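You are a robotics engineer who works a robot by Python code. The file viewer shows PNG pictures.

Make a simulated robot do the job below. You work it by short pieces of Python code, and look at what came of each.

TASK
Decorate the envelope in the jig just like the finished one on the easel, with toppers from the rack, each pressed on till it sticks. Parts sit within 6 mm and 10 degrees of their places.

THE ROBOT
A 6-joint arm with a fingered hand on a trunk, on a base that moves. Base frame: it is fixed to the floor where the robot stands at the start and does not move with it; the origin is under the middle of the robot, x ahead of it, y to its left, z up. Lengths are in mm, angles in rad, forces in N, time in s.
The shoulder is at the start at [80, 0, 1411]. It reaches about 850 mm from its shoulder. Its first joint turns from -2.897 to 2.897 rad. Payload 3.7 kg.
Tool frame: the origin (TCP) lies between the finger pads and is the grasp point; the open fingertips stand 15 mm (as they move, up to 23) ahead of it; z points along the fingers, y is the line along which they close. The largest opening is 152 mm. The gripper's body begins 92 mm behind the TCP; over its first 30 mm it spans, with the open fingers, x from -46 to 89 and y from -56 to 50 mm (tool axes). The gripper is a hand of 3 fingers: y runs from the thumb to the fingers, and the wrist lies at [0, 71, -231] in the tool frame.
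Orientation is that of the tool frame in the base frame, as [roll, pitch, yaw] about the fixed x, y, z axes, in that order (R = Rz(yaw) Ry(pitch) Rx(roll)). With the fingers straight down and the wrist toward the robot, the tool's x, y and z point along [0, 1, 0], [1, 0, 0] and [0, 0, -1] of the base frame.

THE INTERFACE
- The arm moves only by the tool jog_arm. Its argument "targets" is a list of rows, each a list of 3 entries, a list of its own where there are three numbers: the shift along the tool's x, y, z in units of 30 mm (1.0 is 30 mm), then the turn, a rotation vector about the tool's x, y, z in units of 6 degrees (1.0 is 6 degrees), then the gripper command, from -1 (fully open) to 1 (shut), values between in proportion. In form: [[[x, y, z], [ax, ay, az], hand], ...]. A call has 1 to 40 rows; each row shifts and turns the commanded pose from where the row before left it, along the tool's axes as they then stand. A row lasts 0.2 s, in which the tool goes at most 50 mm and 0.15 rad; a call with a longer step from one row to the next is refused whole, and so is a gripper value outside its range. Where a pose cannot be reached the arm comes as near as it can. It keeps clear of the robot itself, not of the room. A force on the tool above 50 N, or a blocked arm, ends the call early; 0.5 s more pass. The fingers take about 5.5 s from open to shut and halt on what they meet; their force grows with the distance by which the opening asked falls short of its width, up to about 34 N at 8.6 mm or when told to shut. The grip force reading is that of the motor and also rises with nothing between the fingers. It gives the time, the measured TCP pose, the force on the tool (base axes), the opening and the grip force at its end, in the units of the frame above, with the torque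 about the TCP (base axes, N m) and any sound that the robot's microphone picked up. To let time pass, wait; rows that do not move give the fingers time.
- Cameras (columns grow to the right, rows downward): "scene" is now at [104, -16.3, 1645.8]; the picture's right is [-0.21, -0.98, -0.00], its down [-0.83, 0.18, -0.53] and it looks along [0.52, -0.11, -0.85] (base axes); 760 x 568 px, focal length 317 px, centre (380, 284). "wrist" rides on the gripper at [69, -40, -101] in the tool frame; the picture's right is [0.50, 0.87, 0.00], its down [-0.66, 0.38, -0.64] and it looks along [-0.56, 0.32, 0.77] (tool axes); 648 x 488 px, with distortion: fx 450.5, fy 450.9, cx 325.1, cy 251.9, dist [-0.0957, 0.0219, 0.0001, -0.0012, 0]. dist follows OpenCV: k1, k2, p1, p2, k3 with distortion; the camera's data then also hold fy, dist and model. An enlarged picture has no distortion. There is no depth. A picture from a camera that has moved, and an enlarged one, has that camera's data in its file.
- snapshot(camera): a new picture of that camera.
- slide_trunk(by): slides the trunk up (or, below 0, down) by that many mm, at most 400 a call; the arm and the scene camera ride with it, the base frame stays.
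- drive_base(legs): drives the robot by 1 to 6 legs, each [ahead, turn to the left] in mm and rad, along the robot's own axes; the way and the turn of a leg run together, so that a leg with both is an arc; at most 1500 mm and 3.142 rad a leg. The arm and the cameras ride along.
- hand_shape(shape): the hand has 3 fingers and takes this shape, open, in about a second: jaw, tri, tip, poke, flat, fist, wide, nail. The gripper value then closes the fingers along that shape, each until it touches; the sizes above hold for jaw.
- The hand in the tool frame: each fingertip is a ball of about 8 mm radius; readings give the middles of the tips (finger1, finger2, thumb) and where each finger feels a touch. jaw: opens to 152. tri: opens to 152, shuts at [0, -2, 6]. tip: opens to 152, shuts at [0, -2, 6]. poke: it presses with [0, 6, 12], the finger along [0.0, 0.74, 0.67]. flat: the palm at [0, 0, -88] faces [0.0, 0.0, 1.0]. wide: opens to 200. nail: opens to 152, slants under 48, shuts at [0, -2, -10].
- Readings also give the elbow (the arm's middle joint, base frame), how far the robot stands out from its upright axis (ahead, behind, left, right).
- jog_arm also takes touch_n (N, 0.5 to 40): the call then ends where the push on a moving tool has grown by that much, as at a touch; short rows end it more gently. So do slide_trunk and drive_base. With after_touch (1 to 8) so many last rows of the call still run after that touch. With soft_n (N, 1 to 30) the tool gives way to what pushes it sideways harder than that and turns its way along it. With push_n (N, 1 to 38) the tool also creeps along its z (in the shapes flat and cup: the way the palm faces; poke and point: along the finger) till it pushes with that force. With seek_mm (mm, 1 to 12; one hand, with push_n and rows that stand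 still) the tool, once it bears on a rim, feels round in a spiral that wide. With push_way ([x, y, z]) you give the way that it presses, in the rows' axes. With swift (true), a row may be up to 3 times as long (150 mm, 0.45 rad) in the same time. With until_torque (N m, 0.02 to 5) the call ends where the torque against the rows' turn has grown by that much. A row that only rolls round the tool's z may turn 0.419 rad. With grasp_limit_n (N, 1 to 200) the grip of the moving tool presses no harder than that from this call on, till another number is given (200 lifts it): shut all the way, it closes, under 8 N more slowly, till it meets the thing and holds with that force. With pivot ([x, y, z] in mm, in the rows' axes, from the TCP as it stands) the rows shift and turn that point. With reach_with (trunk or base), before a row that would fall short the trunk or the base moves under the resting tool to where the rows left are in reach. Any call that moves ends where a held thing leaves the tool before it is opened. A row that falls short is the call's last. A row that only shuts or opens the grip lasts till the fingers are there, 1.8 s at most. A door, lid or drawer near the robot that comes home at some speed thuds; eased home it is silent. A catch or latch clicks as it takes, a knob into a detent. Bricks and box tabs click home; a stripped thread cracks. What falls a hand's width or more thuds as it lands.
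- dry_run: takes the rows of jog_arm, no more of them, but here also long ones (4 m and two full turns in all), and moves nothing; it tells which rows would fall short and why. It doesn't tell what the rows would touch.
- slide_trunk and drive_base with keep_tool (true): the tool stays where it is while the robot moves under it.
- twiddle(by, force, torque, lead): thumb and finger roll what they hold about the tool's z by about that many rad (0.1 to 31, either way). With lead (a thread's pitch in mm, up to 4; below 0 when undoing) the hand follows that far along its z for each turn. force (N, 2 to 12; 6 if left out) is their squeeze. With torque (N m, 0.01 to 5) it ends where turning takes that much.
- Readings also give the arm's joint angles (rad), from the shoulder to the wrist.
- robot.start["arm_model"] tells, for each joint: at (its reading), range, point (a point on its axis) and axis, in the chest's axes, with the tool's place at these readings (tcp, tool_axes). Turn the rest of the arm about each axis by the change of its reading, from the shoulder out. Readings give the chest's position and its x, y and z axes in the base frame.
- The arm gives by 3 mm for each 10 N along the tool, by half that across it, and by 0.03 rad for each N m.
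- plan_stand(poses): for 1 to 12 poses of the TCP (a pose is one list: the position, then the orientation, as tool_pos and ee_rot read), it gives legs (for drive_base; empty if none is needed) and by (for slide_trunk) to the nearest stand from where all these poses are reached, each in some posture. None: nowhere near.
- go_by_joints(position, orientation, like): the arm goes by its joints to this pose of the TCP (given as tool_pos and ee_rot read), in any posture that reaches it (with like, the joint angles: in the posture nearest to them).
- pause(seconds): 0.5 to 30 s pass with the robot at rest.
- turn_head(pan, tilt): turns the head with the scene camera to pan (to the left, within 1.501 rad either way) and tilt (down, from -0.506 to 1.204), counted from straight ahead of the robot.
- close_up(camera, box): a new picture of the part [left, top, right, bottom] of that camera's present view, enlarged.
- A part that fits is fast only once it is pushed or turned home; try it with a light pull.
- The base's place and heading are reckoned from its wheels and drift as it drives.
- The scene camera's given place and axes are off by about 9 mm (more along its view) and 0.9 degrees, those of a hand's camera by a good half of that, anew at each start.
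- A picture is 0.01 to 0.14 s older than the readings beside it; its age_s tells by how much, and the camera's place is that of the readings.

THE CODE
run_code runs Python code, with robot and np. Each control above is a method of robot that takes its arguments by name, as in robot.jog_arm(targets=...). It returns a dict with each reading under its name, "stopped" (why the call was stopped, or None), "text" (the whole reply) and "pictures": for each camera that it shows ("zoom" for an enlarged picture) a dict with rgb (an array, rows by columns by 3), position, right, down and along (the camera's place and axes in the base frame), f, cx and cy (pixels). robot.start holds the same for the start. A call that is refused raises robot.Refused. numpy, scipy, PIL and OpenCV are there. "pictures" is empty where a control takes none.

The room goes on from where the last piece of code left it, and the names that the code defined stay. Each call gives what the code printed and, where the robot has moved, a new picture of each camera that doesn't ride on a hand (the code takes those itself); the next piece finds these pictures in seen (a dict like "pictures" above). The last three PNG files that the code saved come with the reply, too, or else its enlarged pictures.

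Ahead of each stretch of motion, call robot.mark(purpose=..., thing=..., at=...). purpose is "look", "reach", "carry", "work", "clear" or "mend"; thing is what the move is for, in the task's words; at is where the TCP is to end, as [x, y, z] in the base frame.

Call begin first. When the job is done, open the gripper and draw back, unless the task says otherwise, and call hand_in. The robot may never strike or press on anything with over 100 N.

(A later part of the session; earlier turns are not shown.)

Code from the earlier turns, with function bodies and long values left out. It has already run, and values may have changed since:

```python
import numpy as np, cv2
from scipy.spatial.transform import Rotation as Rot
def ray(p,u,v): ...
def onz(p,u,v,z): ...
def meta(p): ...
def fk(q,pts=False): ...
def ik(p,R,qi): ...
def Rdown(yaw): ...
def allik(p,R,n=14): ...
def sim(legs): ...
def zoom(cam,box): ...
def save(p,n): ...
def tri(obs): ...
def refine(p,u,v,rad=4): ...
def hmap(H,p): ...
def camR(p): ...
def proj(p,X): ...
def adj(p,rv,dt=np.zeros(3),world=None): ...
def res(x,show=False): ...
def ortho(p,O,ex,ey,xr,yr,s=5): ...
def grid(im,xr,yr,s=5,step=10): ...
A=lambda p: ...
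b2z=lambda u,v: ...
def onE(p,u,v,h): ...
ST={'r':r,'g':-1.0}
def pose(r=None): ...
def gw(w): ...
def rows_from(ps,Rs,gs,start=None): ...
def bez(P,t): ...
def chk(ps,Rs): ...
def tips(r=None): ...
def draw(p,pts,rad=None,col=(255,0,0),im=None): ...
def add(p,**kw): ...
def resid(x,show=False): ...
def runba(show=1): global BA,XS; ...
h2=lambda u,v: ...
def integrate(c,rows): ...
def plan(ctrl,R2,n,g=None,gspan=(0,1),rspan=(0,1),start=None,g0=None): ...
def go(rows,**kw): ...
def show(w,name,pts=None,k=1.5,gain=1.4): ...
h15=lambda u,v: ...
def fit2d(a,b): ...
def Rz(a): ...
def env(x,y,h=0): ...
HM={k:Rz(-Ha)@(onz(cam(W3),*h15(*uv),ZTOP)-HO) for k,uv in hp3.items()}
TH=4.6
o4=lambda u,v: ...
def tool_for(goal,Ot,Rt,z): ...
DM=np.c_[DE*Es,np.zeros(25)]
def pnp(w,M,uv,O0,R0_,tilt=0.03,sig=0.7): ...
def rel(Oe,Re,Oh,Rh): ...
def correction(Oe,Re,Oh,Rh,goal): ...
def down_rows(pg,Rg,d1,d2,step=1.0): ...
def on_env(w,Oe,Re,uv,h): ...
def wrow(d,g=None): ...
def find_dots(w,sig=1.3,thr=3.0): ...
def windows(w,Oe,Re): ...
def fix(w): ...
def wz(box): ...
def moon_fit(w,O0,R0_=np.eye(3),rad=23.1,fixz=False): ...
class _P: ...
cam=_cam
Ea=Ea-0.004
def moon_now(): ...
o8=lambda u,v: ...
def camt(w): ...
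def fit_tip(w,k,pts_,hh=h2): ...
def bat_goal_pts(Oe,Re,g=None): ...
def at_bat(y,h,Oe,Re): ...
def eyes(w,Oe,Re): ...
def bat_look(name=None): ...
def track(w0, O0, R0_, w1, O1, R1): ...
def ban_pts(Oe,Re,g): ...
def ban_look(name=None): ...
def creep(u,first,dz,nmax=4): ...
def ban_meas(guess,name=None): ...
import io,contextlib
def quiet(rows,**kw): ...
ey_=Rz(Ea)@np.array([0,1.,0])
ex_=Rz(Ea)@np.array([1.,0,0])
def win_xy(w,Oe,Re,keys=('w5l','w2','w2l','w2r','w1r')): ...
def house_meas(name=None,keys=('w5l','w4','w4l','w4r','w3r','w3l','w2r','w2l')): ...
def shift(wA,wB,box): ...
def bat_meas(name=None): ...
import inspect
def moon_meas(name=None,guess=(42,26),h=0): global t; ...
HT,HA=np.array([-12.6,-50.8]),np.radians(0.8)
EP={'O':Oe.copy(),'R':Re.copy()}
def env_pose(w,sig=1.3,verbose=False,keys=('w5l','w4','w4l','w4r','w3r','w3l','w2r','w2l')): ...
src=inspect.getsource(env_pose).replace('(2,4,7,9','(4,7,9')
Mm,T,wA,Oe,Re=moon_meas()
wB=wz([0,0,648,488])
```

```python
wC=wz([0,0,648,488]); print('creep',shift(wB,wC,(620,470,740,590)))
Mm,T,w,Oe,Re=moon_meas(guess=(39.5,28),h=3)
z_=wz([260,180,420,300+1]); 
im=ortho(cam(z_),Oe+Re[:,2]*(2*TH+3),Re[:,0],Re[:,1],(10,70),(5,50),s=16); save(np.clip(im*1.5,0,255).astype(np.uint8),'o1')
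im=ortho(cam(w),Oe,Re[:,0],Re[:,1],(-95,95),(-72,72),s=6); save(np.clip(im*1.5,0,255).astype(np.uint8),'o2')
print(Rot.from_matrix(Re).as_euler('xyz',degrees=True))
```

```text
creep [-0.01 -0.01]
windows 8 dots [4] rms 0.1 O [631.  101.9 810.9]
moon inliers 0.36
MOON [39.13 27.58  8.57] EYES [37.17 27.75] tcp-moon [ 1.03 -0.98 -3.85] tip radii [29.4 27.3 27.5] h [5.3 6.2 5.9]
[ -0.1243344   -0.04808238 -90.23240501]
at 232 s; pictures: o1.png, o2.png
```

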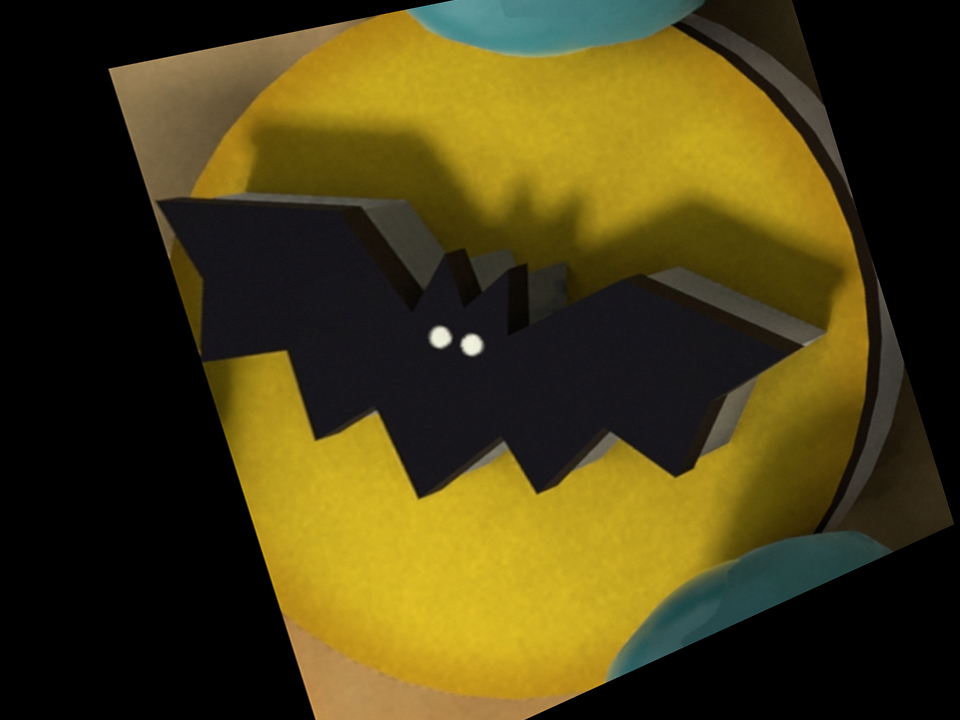

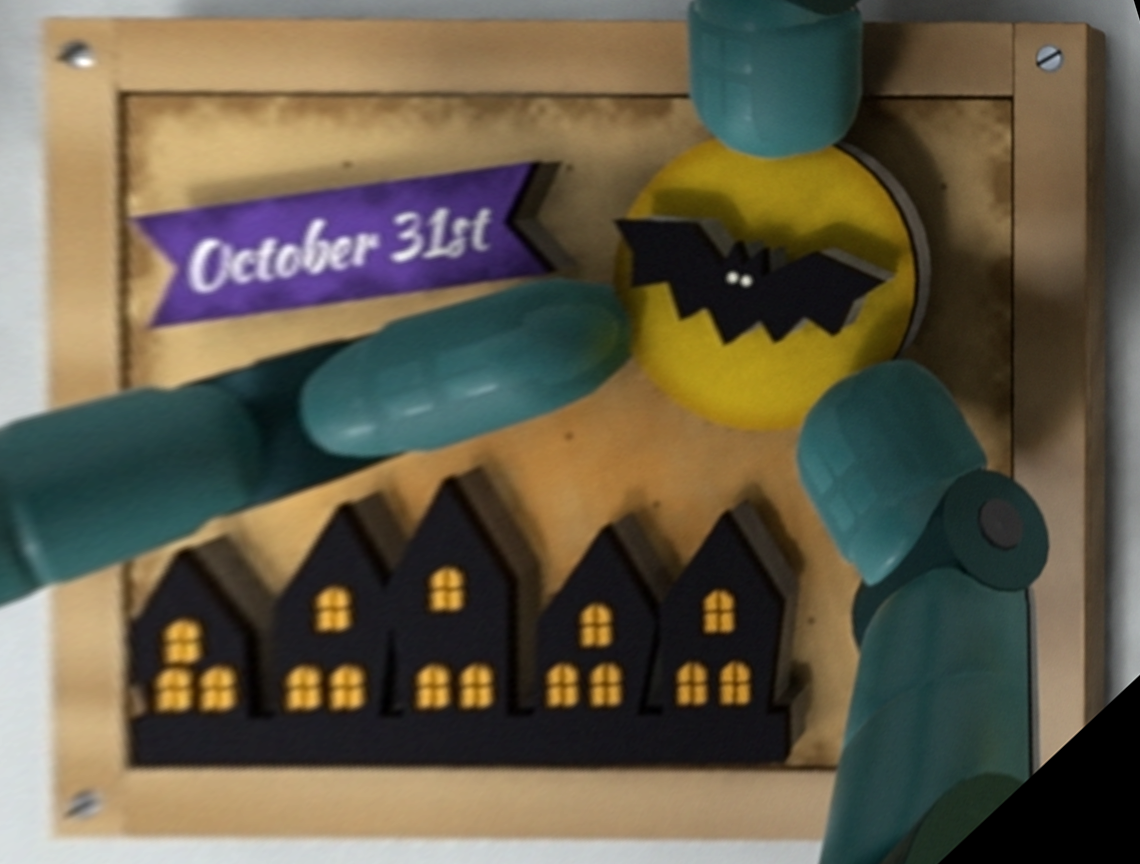

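```python
c=ST['c'][0].copy(); sh=ex_*4.8-ey_*2.0; pg=c+sh; pg[2]=812.8
robot.mark(purpose='mend',thing='moon topper',at=pg.tolist())
up=[wrow(sh*k_+[0,0,s_]) for k_,s_ in ((0,2.5),(0.03,4.5),(0.07,6),(0.1,5.5),(0.15,3.5),(0.15,1.5))]
cu=integrate(ST['c'],up)
rows,ps,Rs=plan([pg+[0,0,14],pg],Rz(np.radians(-1.2))@ST['c'][1],8,start=cu,rspan=(0,0.7))
r=go(up+rows+[wrow([0,0,0])])
Mm,T,w,Oe,Re=moon_meas('wa',guess=(43.7,25.6))
print('in hand',shift(wB,w,(620,470,740,590)))
```

```text
t: 234.9
tool_pos: [655.8, 57.3, 815.0]
ee_rot: [3.141, 0.002, -1.844]
wrist_force: [-0.2, -0.2, 2.5]
wrist_torque: [0.0, 0.0, 0.0]
grip_width: 40.1
finger_force: 3.7
fingertips: [[24.3, 14.3, -9.8], [-23.8, 14.7, -9.9], [0.1, -28.2, -9.7]]
touch: [[19.7, 12.6, -2.9], [-19.3, 12.1, -1.5], [1.1, -23.0, -2.7]]
joint angles: [-0.885, 0.375, 0.0, 1.585, -0.627, -1.618, -2.131]
chest position: [243.2, -243.3, 1280.5]
measured - commanded [-0.3 -0.6  2.2] [-0.004  0.001  0.004] stopped: None
windows 8 dots [4, 11] rms 0.12 O [630.5 102.1 812.9]
moon inliers 0.3
MOON [42.64 25.82  4.6 ] EYES [42.64 26.92] tcp-moon [ 2.01 -0.28 -2.52] tip radii [29.9 26.1 28.5] h [7.1 7.5 7.2]
in hand [1.95 0.44]
at 235 s; pictures: scene, wa.png
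```

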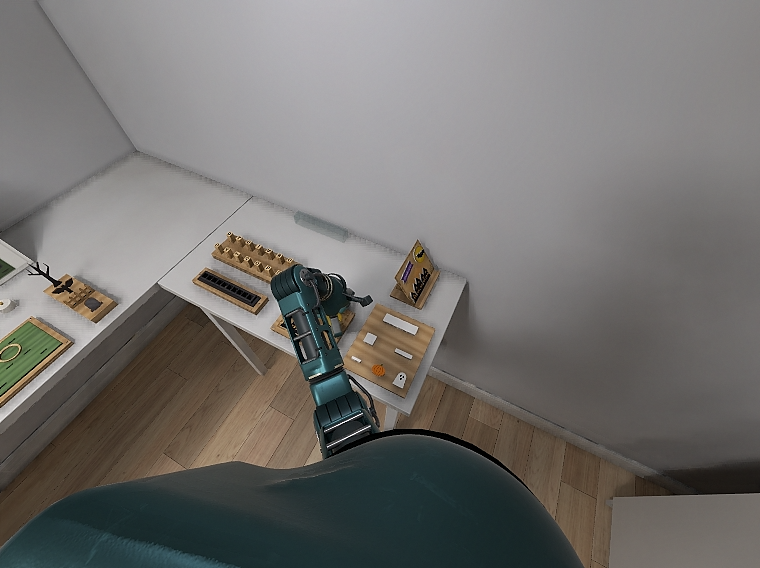

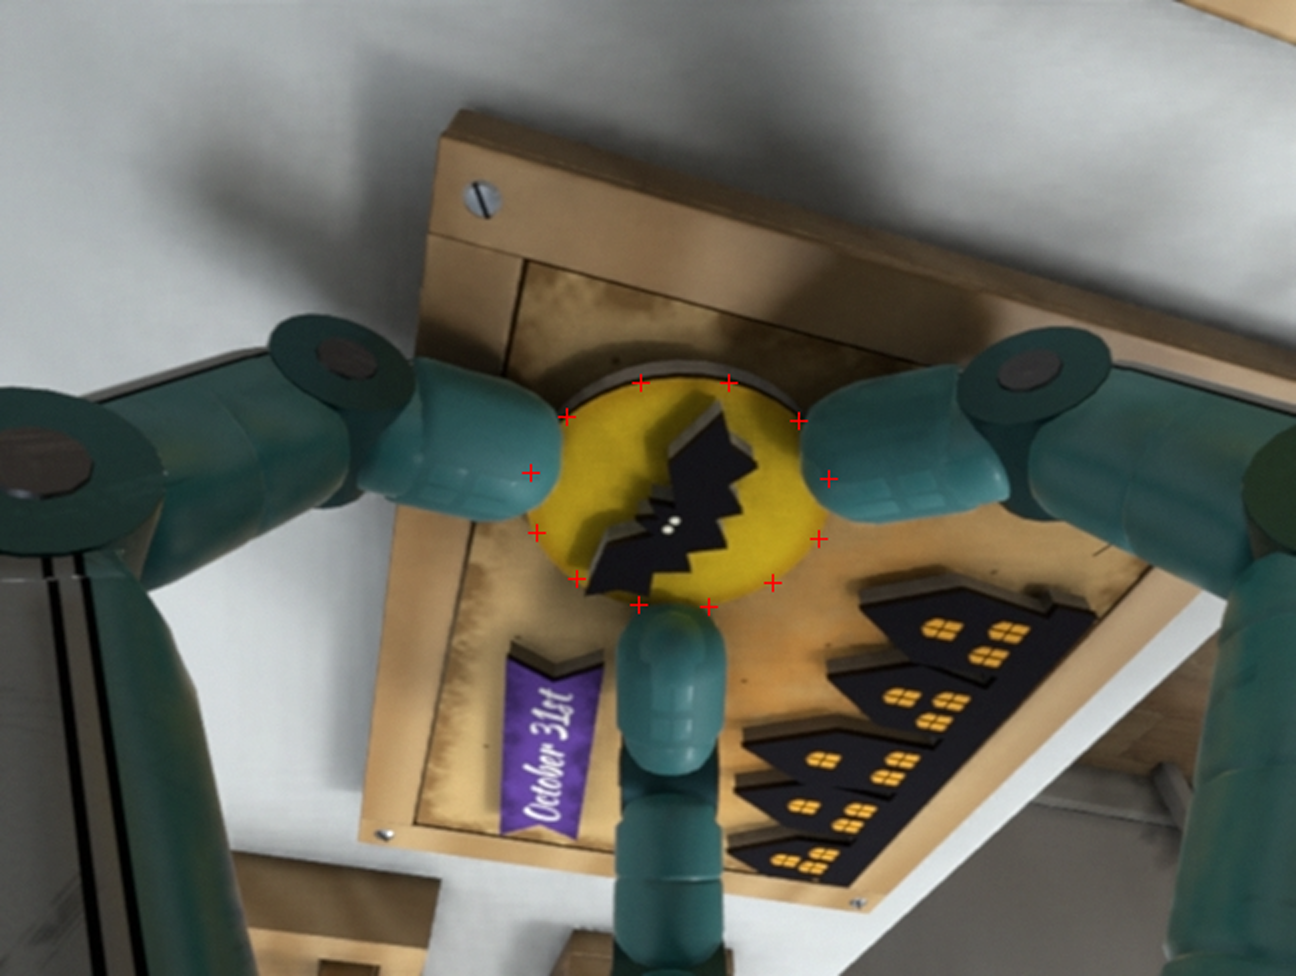

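```python
r=quiet([wrow([0,0,0],gw(w_)) for w_ in (45,47.5,47.5)])
Mm,T,w,Oe,Re=moon_meas('wa',guess=(43,25.6))
c=ST['c'][0].copy(); c_rel=ST['c']; a=np.radians(-14.5)
THB=np.array([0,-33.0,-2.0]); yaw=Ea+a
Rg=Rz(yaw+np.pi/2)@Rot.from_rotvec([0,np.radians(3),0]).as_matrix()@Rdown(-np.pi/2)
tcp_e=(pose()[0]-Oe)@Re; tgt=Mm[:2]+[-0.2,-0.3]
cp=c+ex_*(tgt[0]-tcp_e[0])+ey_*(tgt[1]-tcp_e[1]); cp[2]=822.6; pp=cp-Rg@THB
print(cp,pp)
robot.mark(purpose='work',thing='moon and bat toppers',at=pp.tolist())
rows,ps,Rs=plan([c+[0,0,22],pp+[0,0,12],pp],Rg,9,rspan=(0.2,0.9))
print(np.array([((p_+R_@THB)-EP['O'])@EP['R'] for p_,R_ in zip(ps,Rs)]).round(1))
```

```text
t 236.3 [655.3, 57.8, 812.0] mean [-0.1, 0.28, 0.61] touch None  []
windows 8 dots [4, 11] rms 0.14 O [629.8 102.7 810.7]
moon inliers 0.51
MOON [43.46 26.29  5.12] EYES [43.24 27.49] tcp-moon [ 1.34 -0.54 -3.81] tip radii [33.6 30.6 31.9] h [6.4 6.  6.4]
[656.31866829  59.45265602 822.6       ] [624.36576158  67.934328   822.32982749]
[[54.1 57.6  7.3]
 [53.5 55.8 12.4]
 [52.2 51.7 16.9]
 [50.2 45.6 19.7]
 [47.9 38.7 20.4]
 [45.9 32.6 19. ]
 [44.5 28.6 16.3]
 [43.9 26.7 13.4]
 [43.7 26.4 11.4]]
at 236 s; pictures: scene, wa.png
```

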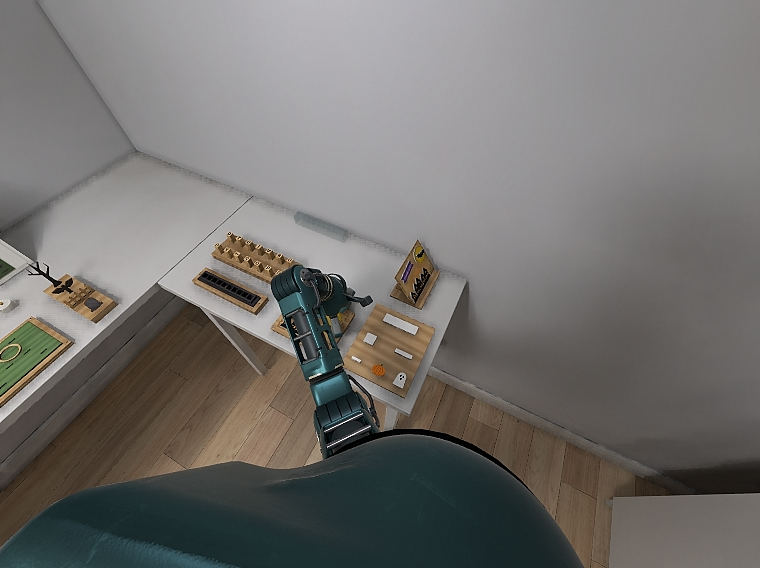

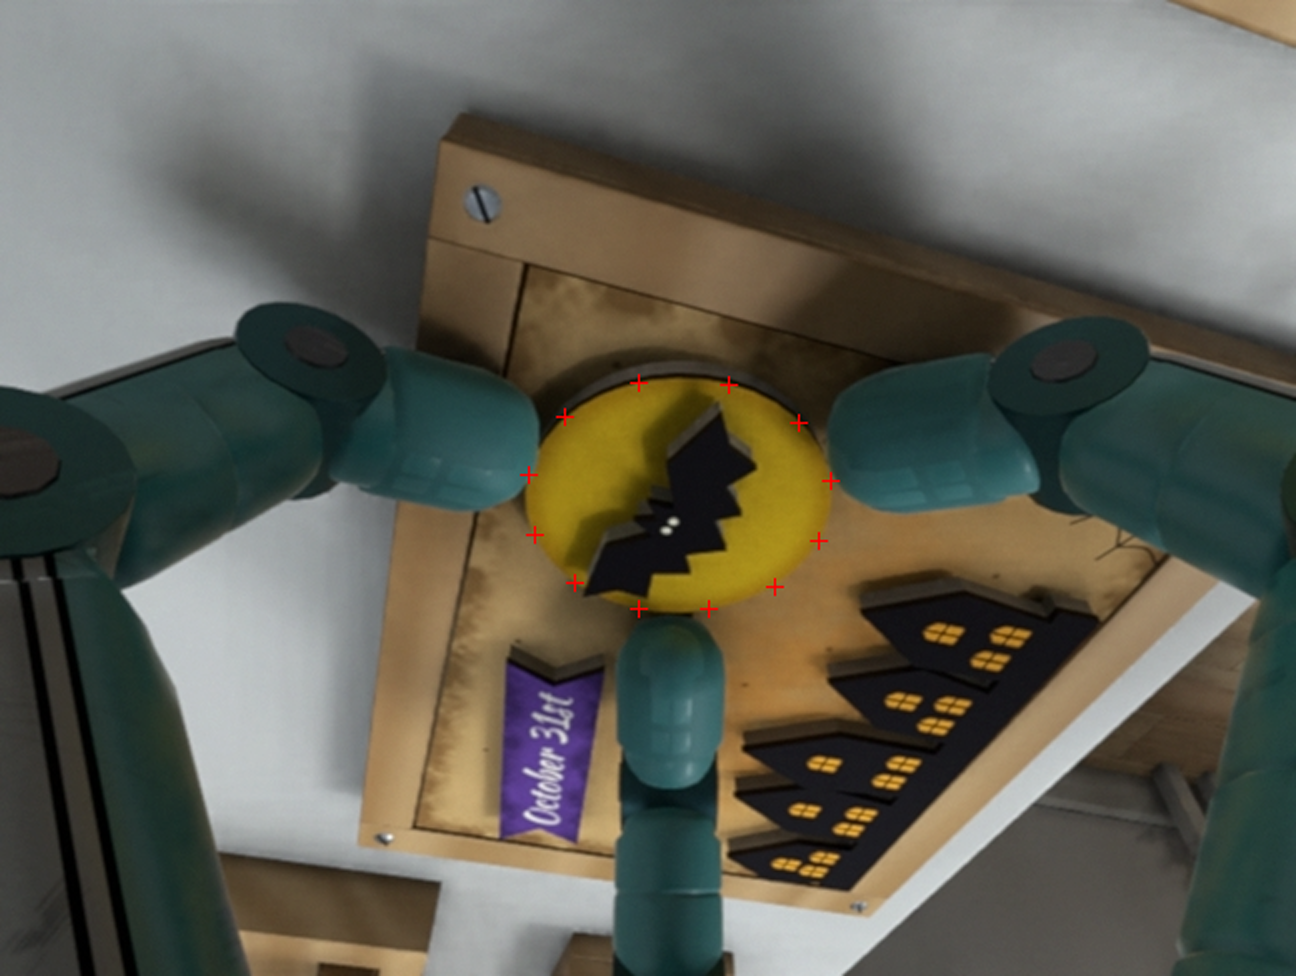

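```python
r=go(rows); cpre=ST['c']
w=wz([0,0,648,488]); Oe,Re=env_pose(w,verbose=True); print('thumb env',((tips()-Oe)@Re).round(1))
show(w,'wa',np.array([Oe+Re@np.r_[tgt,2*TH],np.r_[tips()[2][:2],(Oe+Re@np.r_[tgt,2*TH])[2]]]),k=2,gain=1.3)
```

```text
t: 238.4
tool_pos: [625.0, 66.5, 822.4]
ee_rot: [3.093, -0.002, -1.828]
wrist_force: [-0.1, -0.1, -0.3]
wrist_torque: [-0.02, 0.02, 0.0]
grip_width: 48.2
finger_force: 0.0
fingertips: [[27.9, 16.2, -10.4], [-27.6, 15.8, -9.7], [0.1, -32.0, -10.2]]
joint angles: [-0.934, 0.367, 0.0, 1.651, -0.602, -1.712, -2.136]
chest position: [243.3, -243.3, 1280.5]
measured - commanded [ 0.6 -1.4  0.1] [-0.003 -0.003  0.002] stopped: None
windows 7 dots [4, 9, 11, 16, 17, 18, 19, 20, 21] rms 0.26 O [630.4 101.4 810.8]
thumb env [[ 57.8 -27.7  22.9]
 [  4.2 -13.2  22. ]
 [ 43.2  25.9  20.2]]
at 238 s; pictures: scene, wa.png
```

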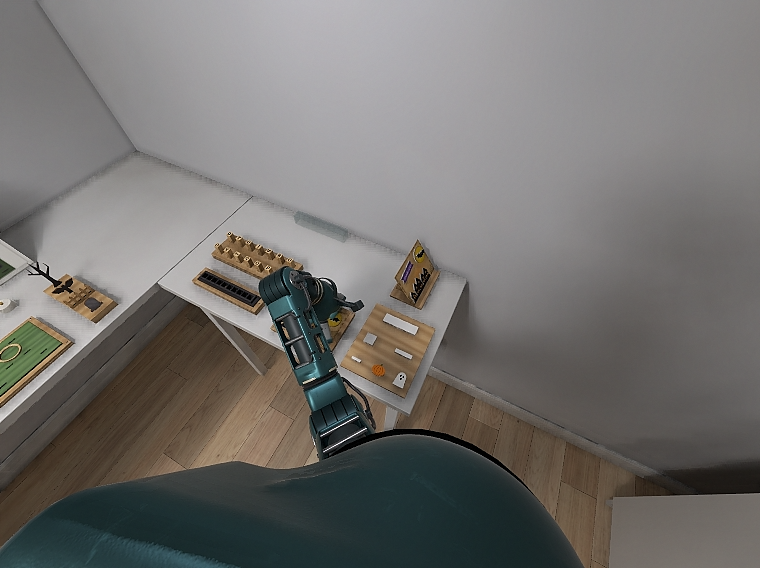

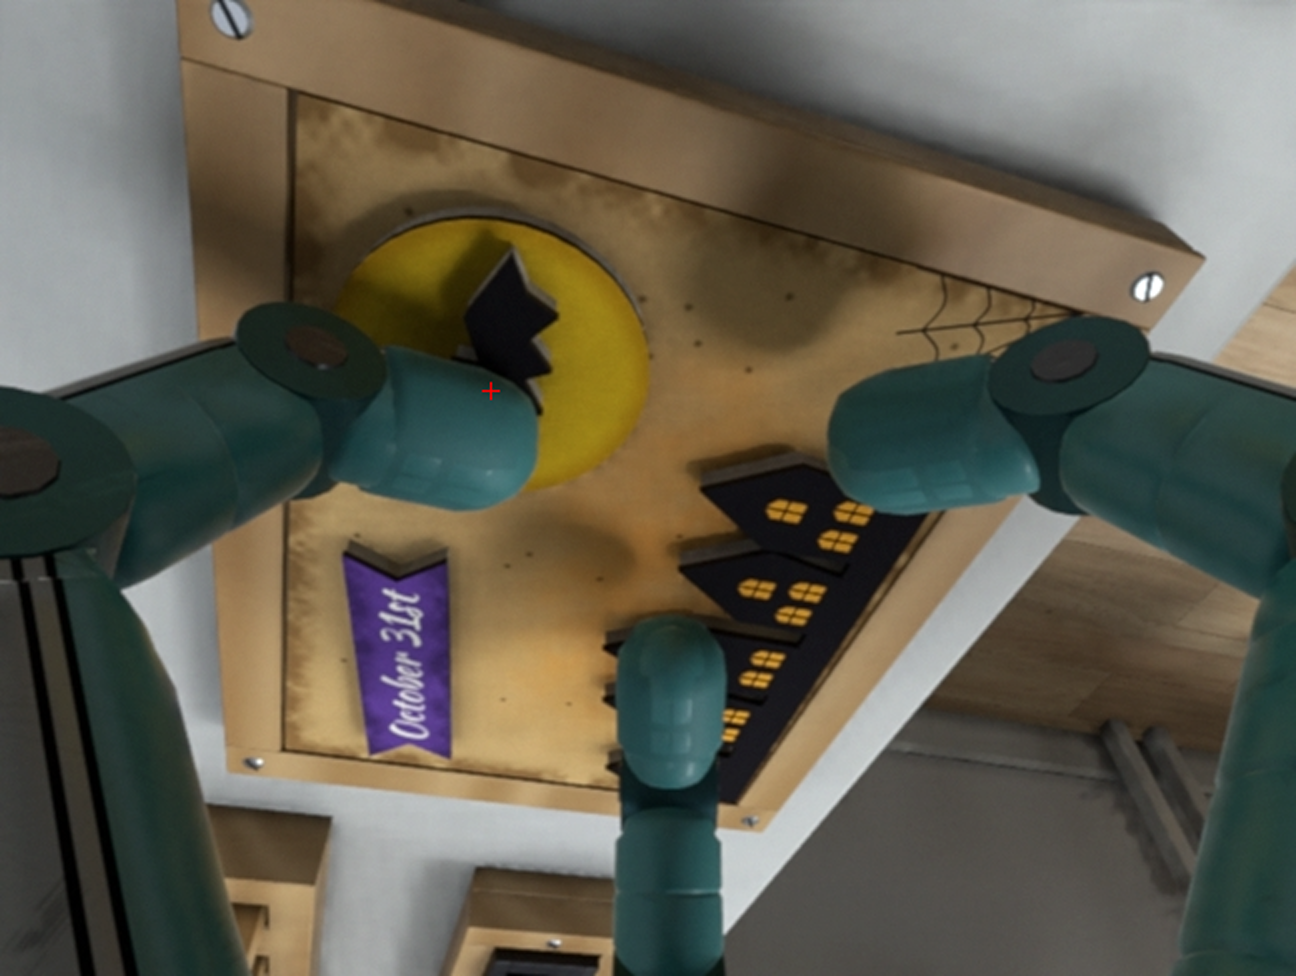

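```python
pw=np.array([-0.04,-0.08,-1.]); pw/=np.linalg.norm(pw)
r=go([wrow([0,0,0])]*19,push_n=15,push_way=(ST['c'][1].T@pw).tolist(),grasp_limit_n=200)
w=wz([0,0,648,488]); Oe,Re=env_pose(w,verbose=True); print('tips env',((tips()-Oe)@Re).round(1)); show(w,'wa',None,k=2,gain=1.3)
```

```text
t: 242.5
tool_pos: [624.9, 67.8, 820.5]
ee_rot: [3.111, 0.006, -1.829]
wrist_force: [-2.5, 0.6, 14.0]
mean force: [-0.55, -0.46, 14.41]
wrist_torque: [-0.1, -0.41, -0.03]
grip_width: 47.9
finger_force: 0.0
fingertips: [[27.9, 16.2, -10.4], [-27.6, 15.8, -9.7], [0.1, -32.9, -9.6]]
touch: [-, -, [0.4, -30.2, -2.4]]
joint angles: [-0.942, 0.358, 0.0, 1.646, -0.614, -1.691, -2.122]
chest position: [242.4, -242.8, 1280.7]
measured - commanded [ 0.5 -0.1 -1.8] [ 0.    -0.023  0.001] stopped: None
windows 6 dots [4, 9, 11, 16, 17, 18, 19, 20, 21] rms 0.2 O [631.9 102.3 811.5]
tips env [[ 57.5 -29.3  19.8]
 [  3.9 -15.   19.3]
 [ 43.   25.2  17.7]]
at 243 s; pictures: scene, wa.png
```

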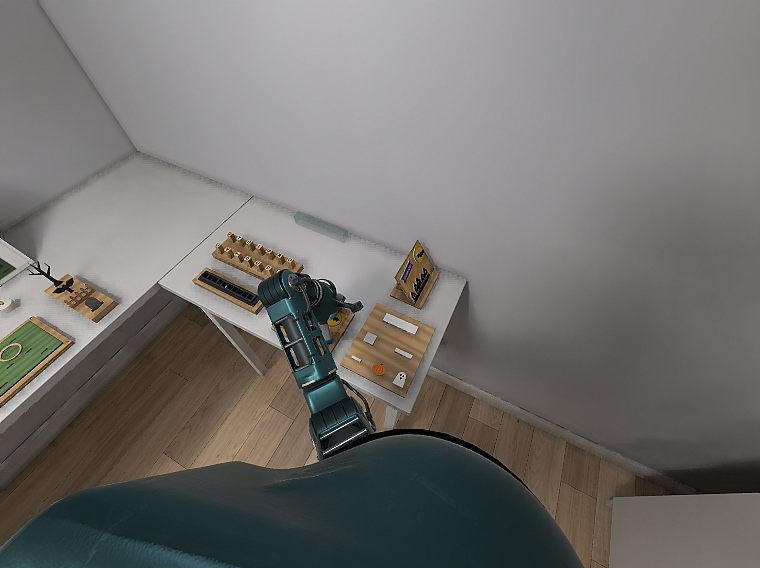

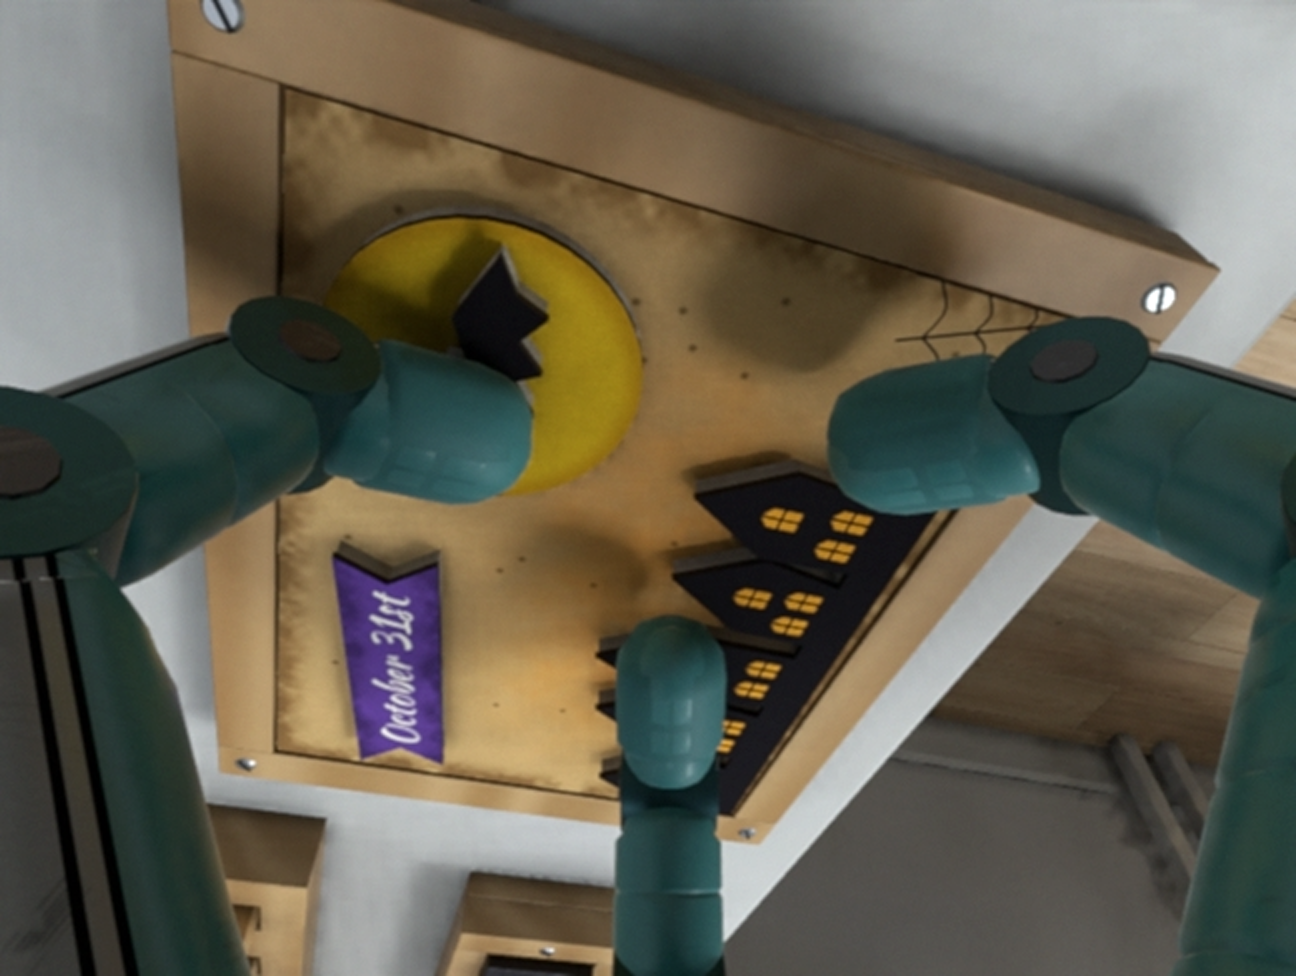

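```python
ST['c']=(cpre[0]+pw*12.0,cpre[1])
up=[wrow(-pw*s_) for s_ in (4,6,6)]; cu=integrate(ST['c'],up); pg=np.array([669.1,58.5,821.0]); a=np.radians(-14.3)
robot.mark(purpose='work',thing='moon and bat toppers',at=[pg[0],pg[1],816.5])
rows,ps,Rs=plan([cu[0]+[0,0,6],pg+[0,0,12],pg],Rdown(Ea+a),7,start=cu)
r=go(up+rows)
t=np.array([43.2,27.2]); T,w=bat_meas('wa')
```

```text
t: 244.8
tool_pos: [670.7, 58.8, 824.3]
ee_rot: [3.137, -0.001, -1.825]
wrist_force: [0.0, 0.3, -0.8]
wrist_torque: [0.03, 0.01, 0.01]
grip_width: 49.1
finger_force: 0.0
fingertips: [[27.9, 16.2, -10.4], [-27.6, 15.8, -9.7], [0.1, -32.9, -9.6]]
joint angles: [-0.862, 0.414, 0.0, 1.566, -0.613, -1.616, -2.176]
chest position: [243.4, -242.3, 1283.1]
measured - commanded [1.6 0.3 3.3] [0.    0.005 0.002] stopped: None
windows 8 dots [4, 9, 11] rms 0.15 O [632.4 101.7 811.2]
tips [[24.7, -5.6, 14.5], [-30.8, -5.0, 13.8], [-3.0, 43.6, 13.6]] EYES [43.37 27.41] houses [-12.84 -50.44]
at 245 s; pictures: scene, wa.png
```

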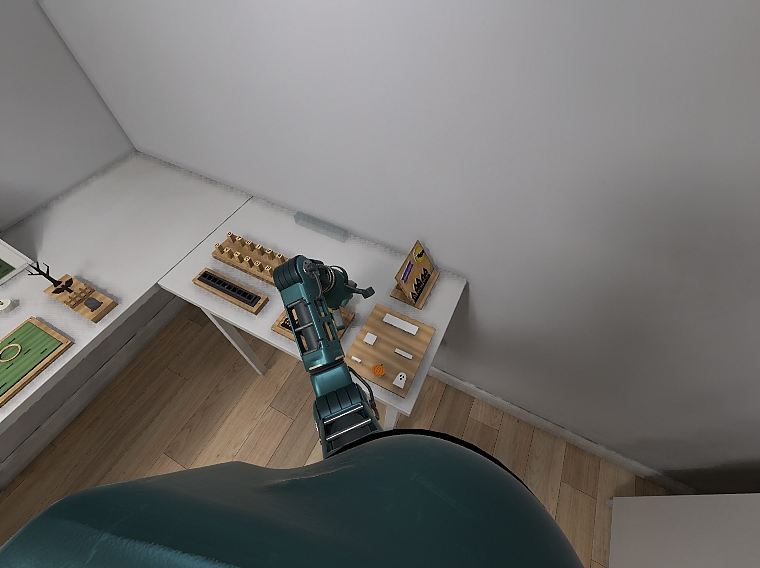

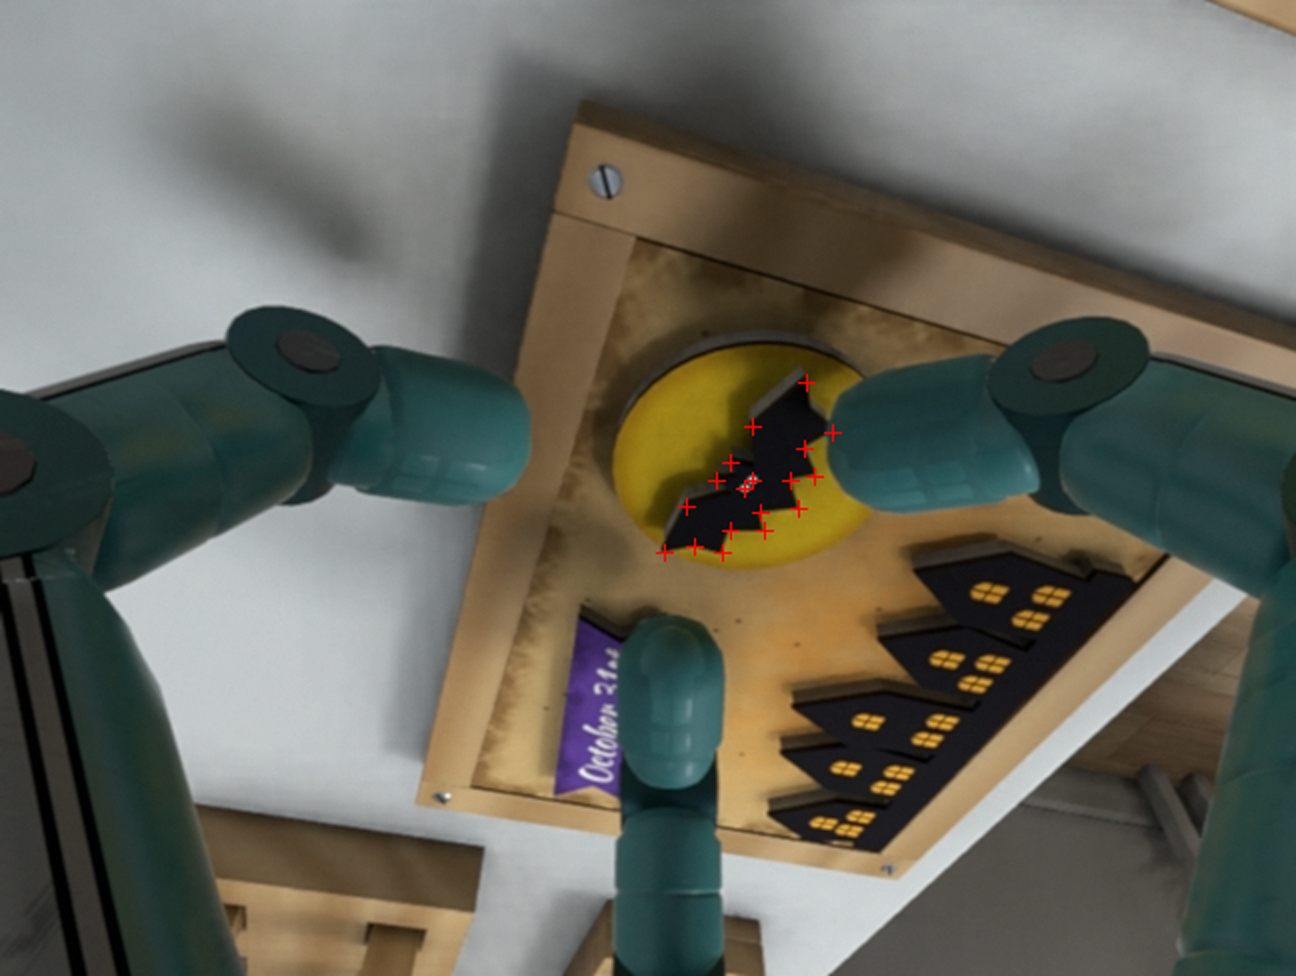

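```python
t=np.array([43.37,27.41]); c=ST['c'][0].copy()
dl=np.array([0,14.8,5.3])-np.array([-3.1,43.4,13.6]); d=Rz(Ea+a)@dl; pg=c+d
robot.mark(purpose='work',thing='moon and bat toppers',at=(pose()[0]+d).tolist())
rows,ps,Rs=plan([pg+[0,0,7],pg],ST['c'][1],7)
r=quiet(rows+[wrow([0,0,0])]*2,grasp_limit_n=1)
T,wA=bat_meas('wa')
```

```text
t 246.7 [641.3, 62.1, 814.9] mean [0.1, 0.26, 0.35] touch None  []
windows 8 dots [4, 9, 17, 18, 19] rms 0.21 O [631.6 102.2 810.5]
tips [[29.0, -34.3, 5.8], [-26.5, -33.6, 4.9], [1.4, 15.0, 4.8]] EYES [43.28 27.66] houses [-12.94 -50.46]
at 247 s; pictures: scene, wa.png
```

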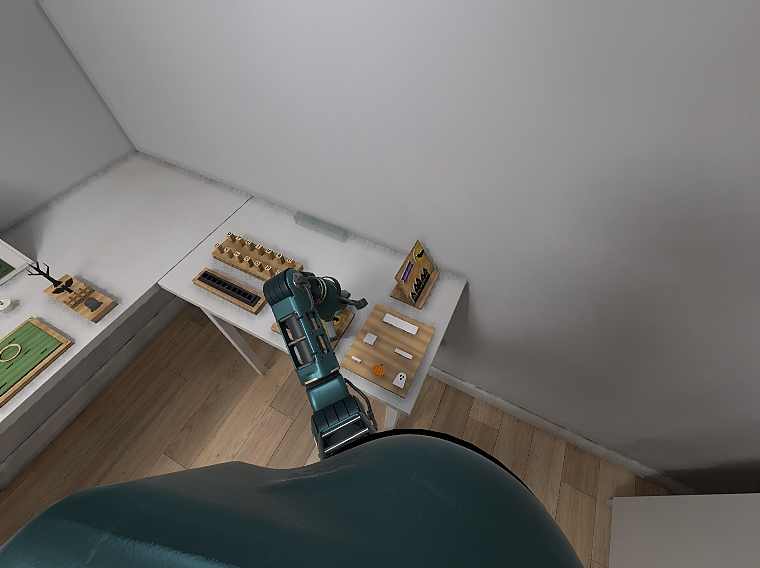

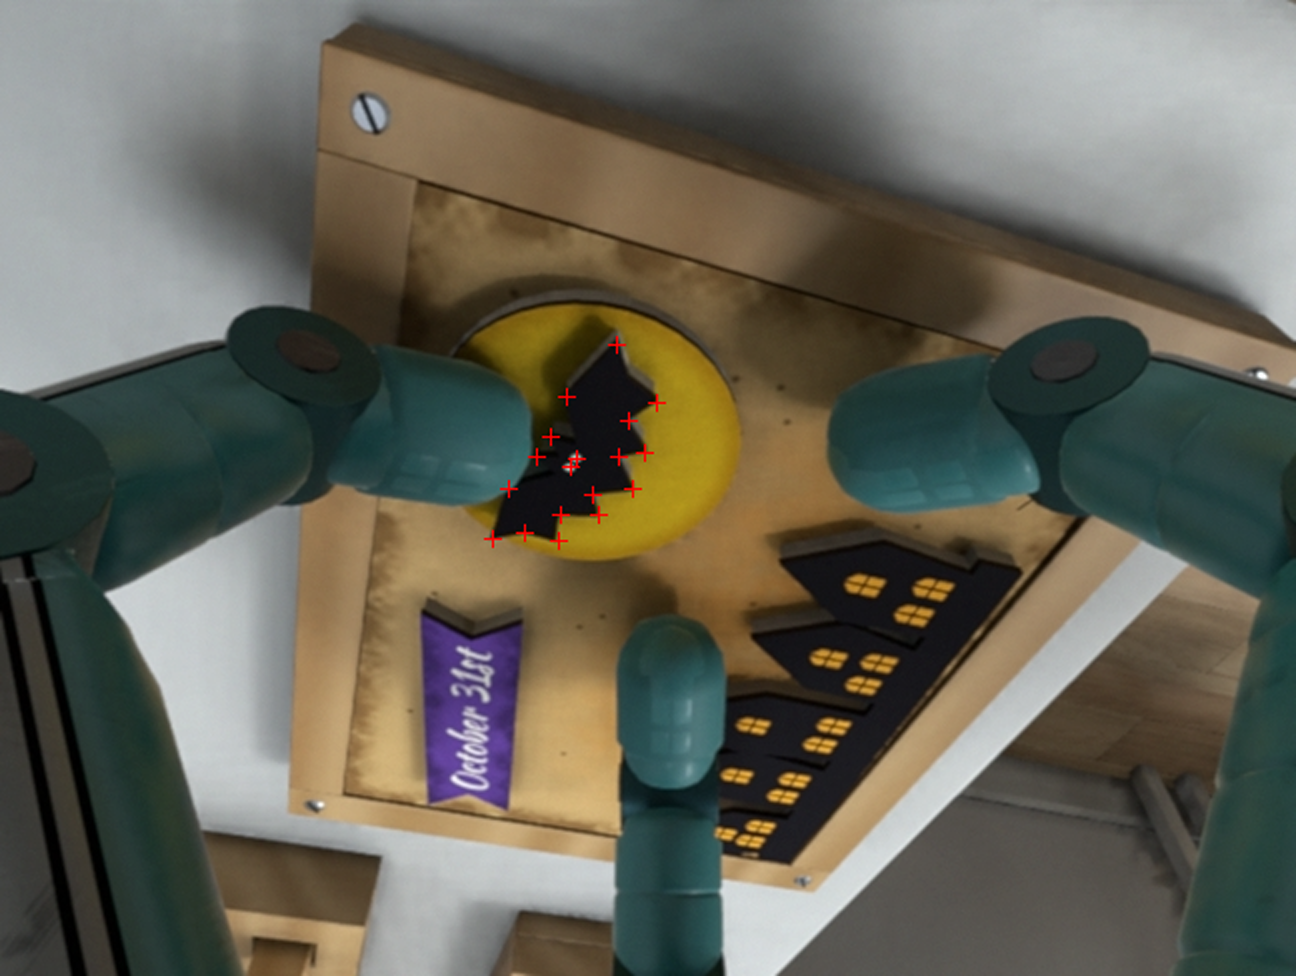

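```python
r=go([wrow([0,0,0],gw(41.3))]*5,grasp_limit_n=1)
T,wB=bat_meas('wb')
BX=dict(screw=(335,80,405,150),screw2=(295,788,335,822),screw3=(785,868,820,895),bat=(590,345,675,500),moonedge=(660,320,760,520),dots=(745,365,805,440),houses=(830,565,965,635),banner=(440,635,510,800))
def cmp_(wA,wB,BX):
    for n,b in BX.items():
        try: print(n,shift(wA,wB,b))
        except Exception as e: print(n,'fail')
cmp_(wA,wB,BX)
```

```text
t: 249.3
tool_pos: [641.3, 62.1, 814.8]
ee_rot: [3.139, -0.001, -1.825]
wrist_force: [0.0, 0.0, -0.6]
mean force: [0.09, -0.01, 0.02]
wrist_torque: [-0.01, 0.01, 0.0]
grip_width: 45.4
finger_force: 1.3
fingertips: [[25.1, 15.1, -10.0], [-25.9, 14.2, -10.2], [0.2, -32.3, -10.3]]
joint angles: [-0.92, 0.361, 0.0, 1.618, -0.634, -1.648, -2.131]
chest position: [243.3, -242.3, 1283.1]
measured - commanded [ 0.7 -0.6  2.1] [-0.     0.003  0.002] stopped: None
windows 8 dots [4, 9, 17, 18, 19] rms 0.2 O [631.6 102.1 810.7]
tips [[26.1, -33.1, 5.1], [-24.9, -32.0, 5.2], [1.4, 14.4, 5.3]] EYES [43.29 27.66] houses [-12.94 -50.47]
screw [-0.17 -0.14]
screw2 [-0.26  0.32]
screw3 [0.04 0.27]
bat [0.21 0.21]
moonedge [0.47 0.04]
dots [0.02 8.74]
houses [0.32 0.3 ]
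banner [-0.03  0.33]
at 249 s; pictures: scene, wb.png
```

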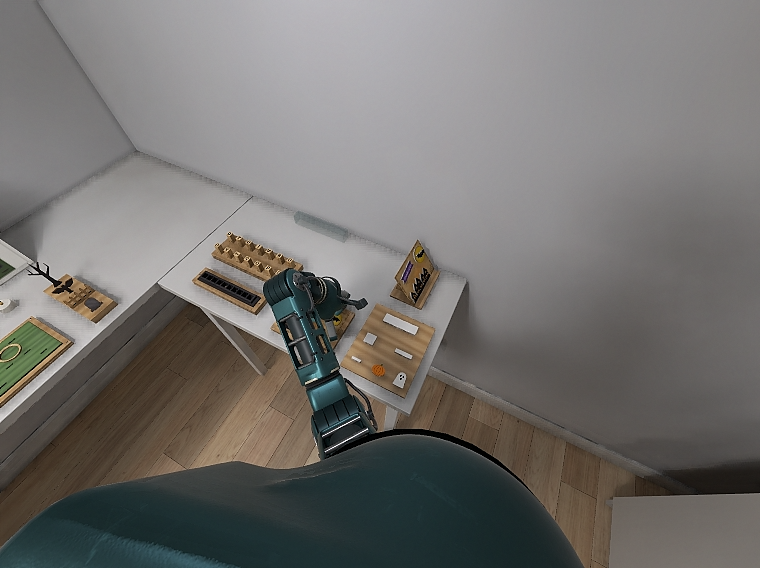

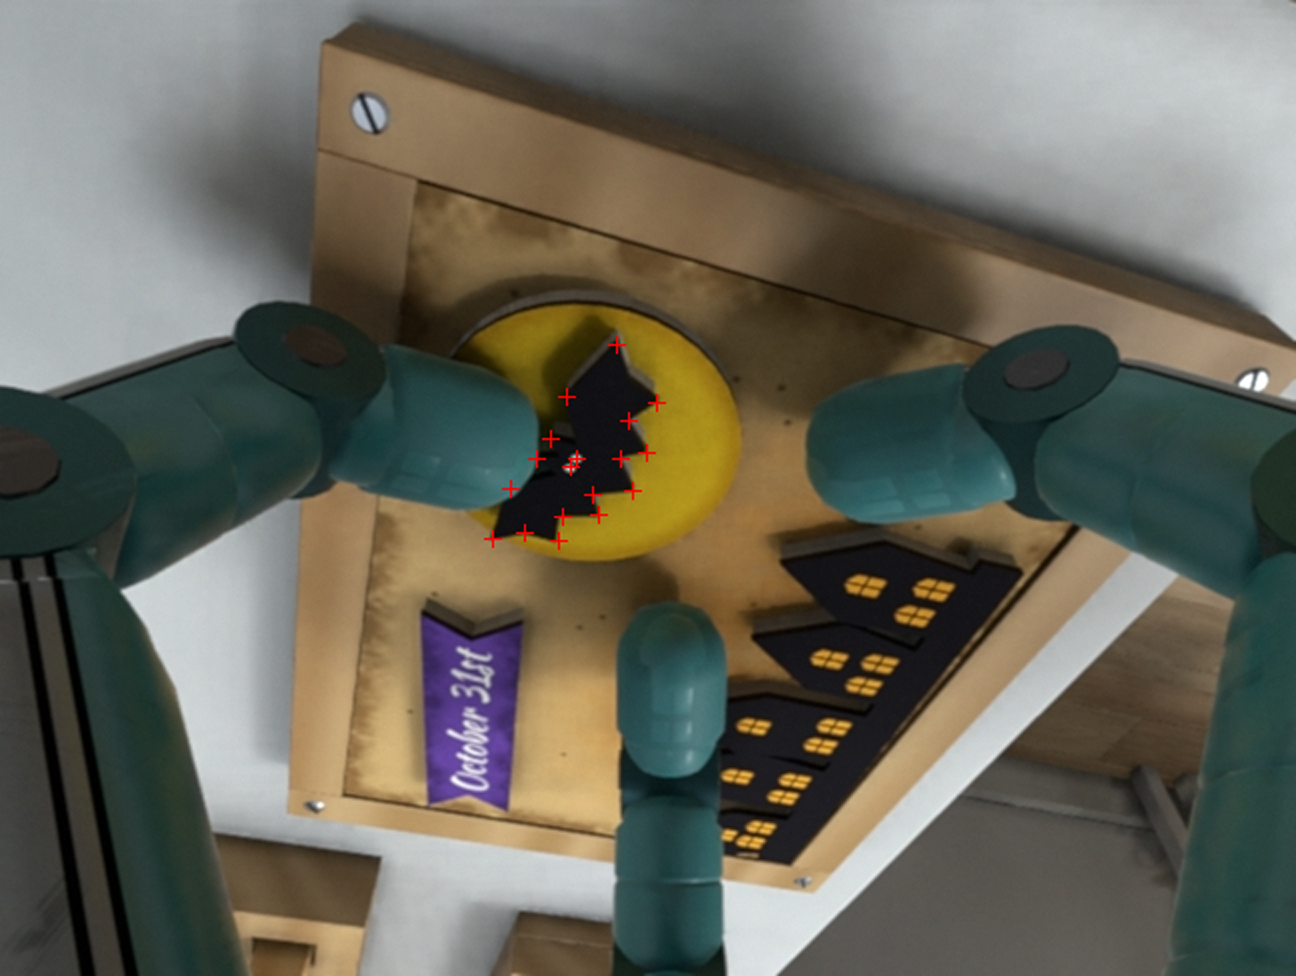

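```python
r=quiet([wrow([0,0,0],gw(47))],grasp_limit_n=1); print(r['fingertips'])
wA=wz([0,0,648,488])
r=go([wrow([0,0,0],gw(40.5))]*5,grasp_limit_n=1)
T,wB=bat_meas('wb'); BX['dots']=(560,600,615,640)
cmp_(wA,wB,BX)
```

```text
t 250.0 [641.3, 62.1, 814.8] mean [0.21, -0.12, -0.12] touch None  []
[[27.3, 15.1, -9.2], [-26.8, 15.3, -10.7], [0.2, -32.3, -10.3]]
t: 252.2
tool_pos: [641.4, 62.1, 814.8]
ee_rot: [3.139, -0.001, -1.825]
wrist_force: [0.6, -0.2, 0.4]
mean force: [0.16, -0.18, -0.01]
wrist_torque: [0.0, -0.01, -0.01]
grip_width: 41.0
finger_force: 0.1
fingertips: [[24.0, 13.7, -10.1], [-24.3, 13.9, -10.2], [-0.2, -29.1, -9.8]]
joint angles: [-0.92, 0.361, 0.0, 1.618, -0.635, -1.648, -2.131]
chest position: [243.4, -242.4, 1283.1]
measured - commanded [ 0.8 -0.6  2.1] [-0.     0.003  0.002] stopped: None
windows 8 dots [4, 9, 17, 18, 19] rms 0.16 O [630.8 102.3 810.5]
tips [[25.0, -30.7, 5.3], [-23.3, -30.8, 5.3], [0.9, 12.1, 4.9]] EYES [43.26 27.61] houses [-12.91 -50.46]
screw [0.45 0.28]
screw2 [ 0.25 -0.01]
screw3 [0.2 0. ]
bat [3.31 1.17]
moonedge [2.54 0.71]
dots [1.96 0.68]
houses [2.04 1.09]
banner [1.97 0.48]
at 252 s; pictures: scene, wb.png
```

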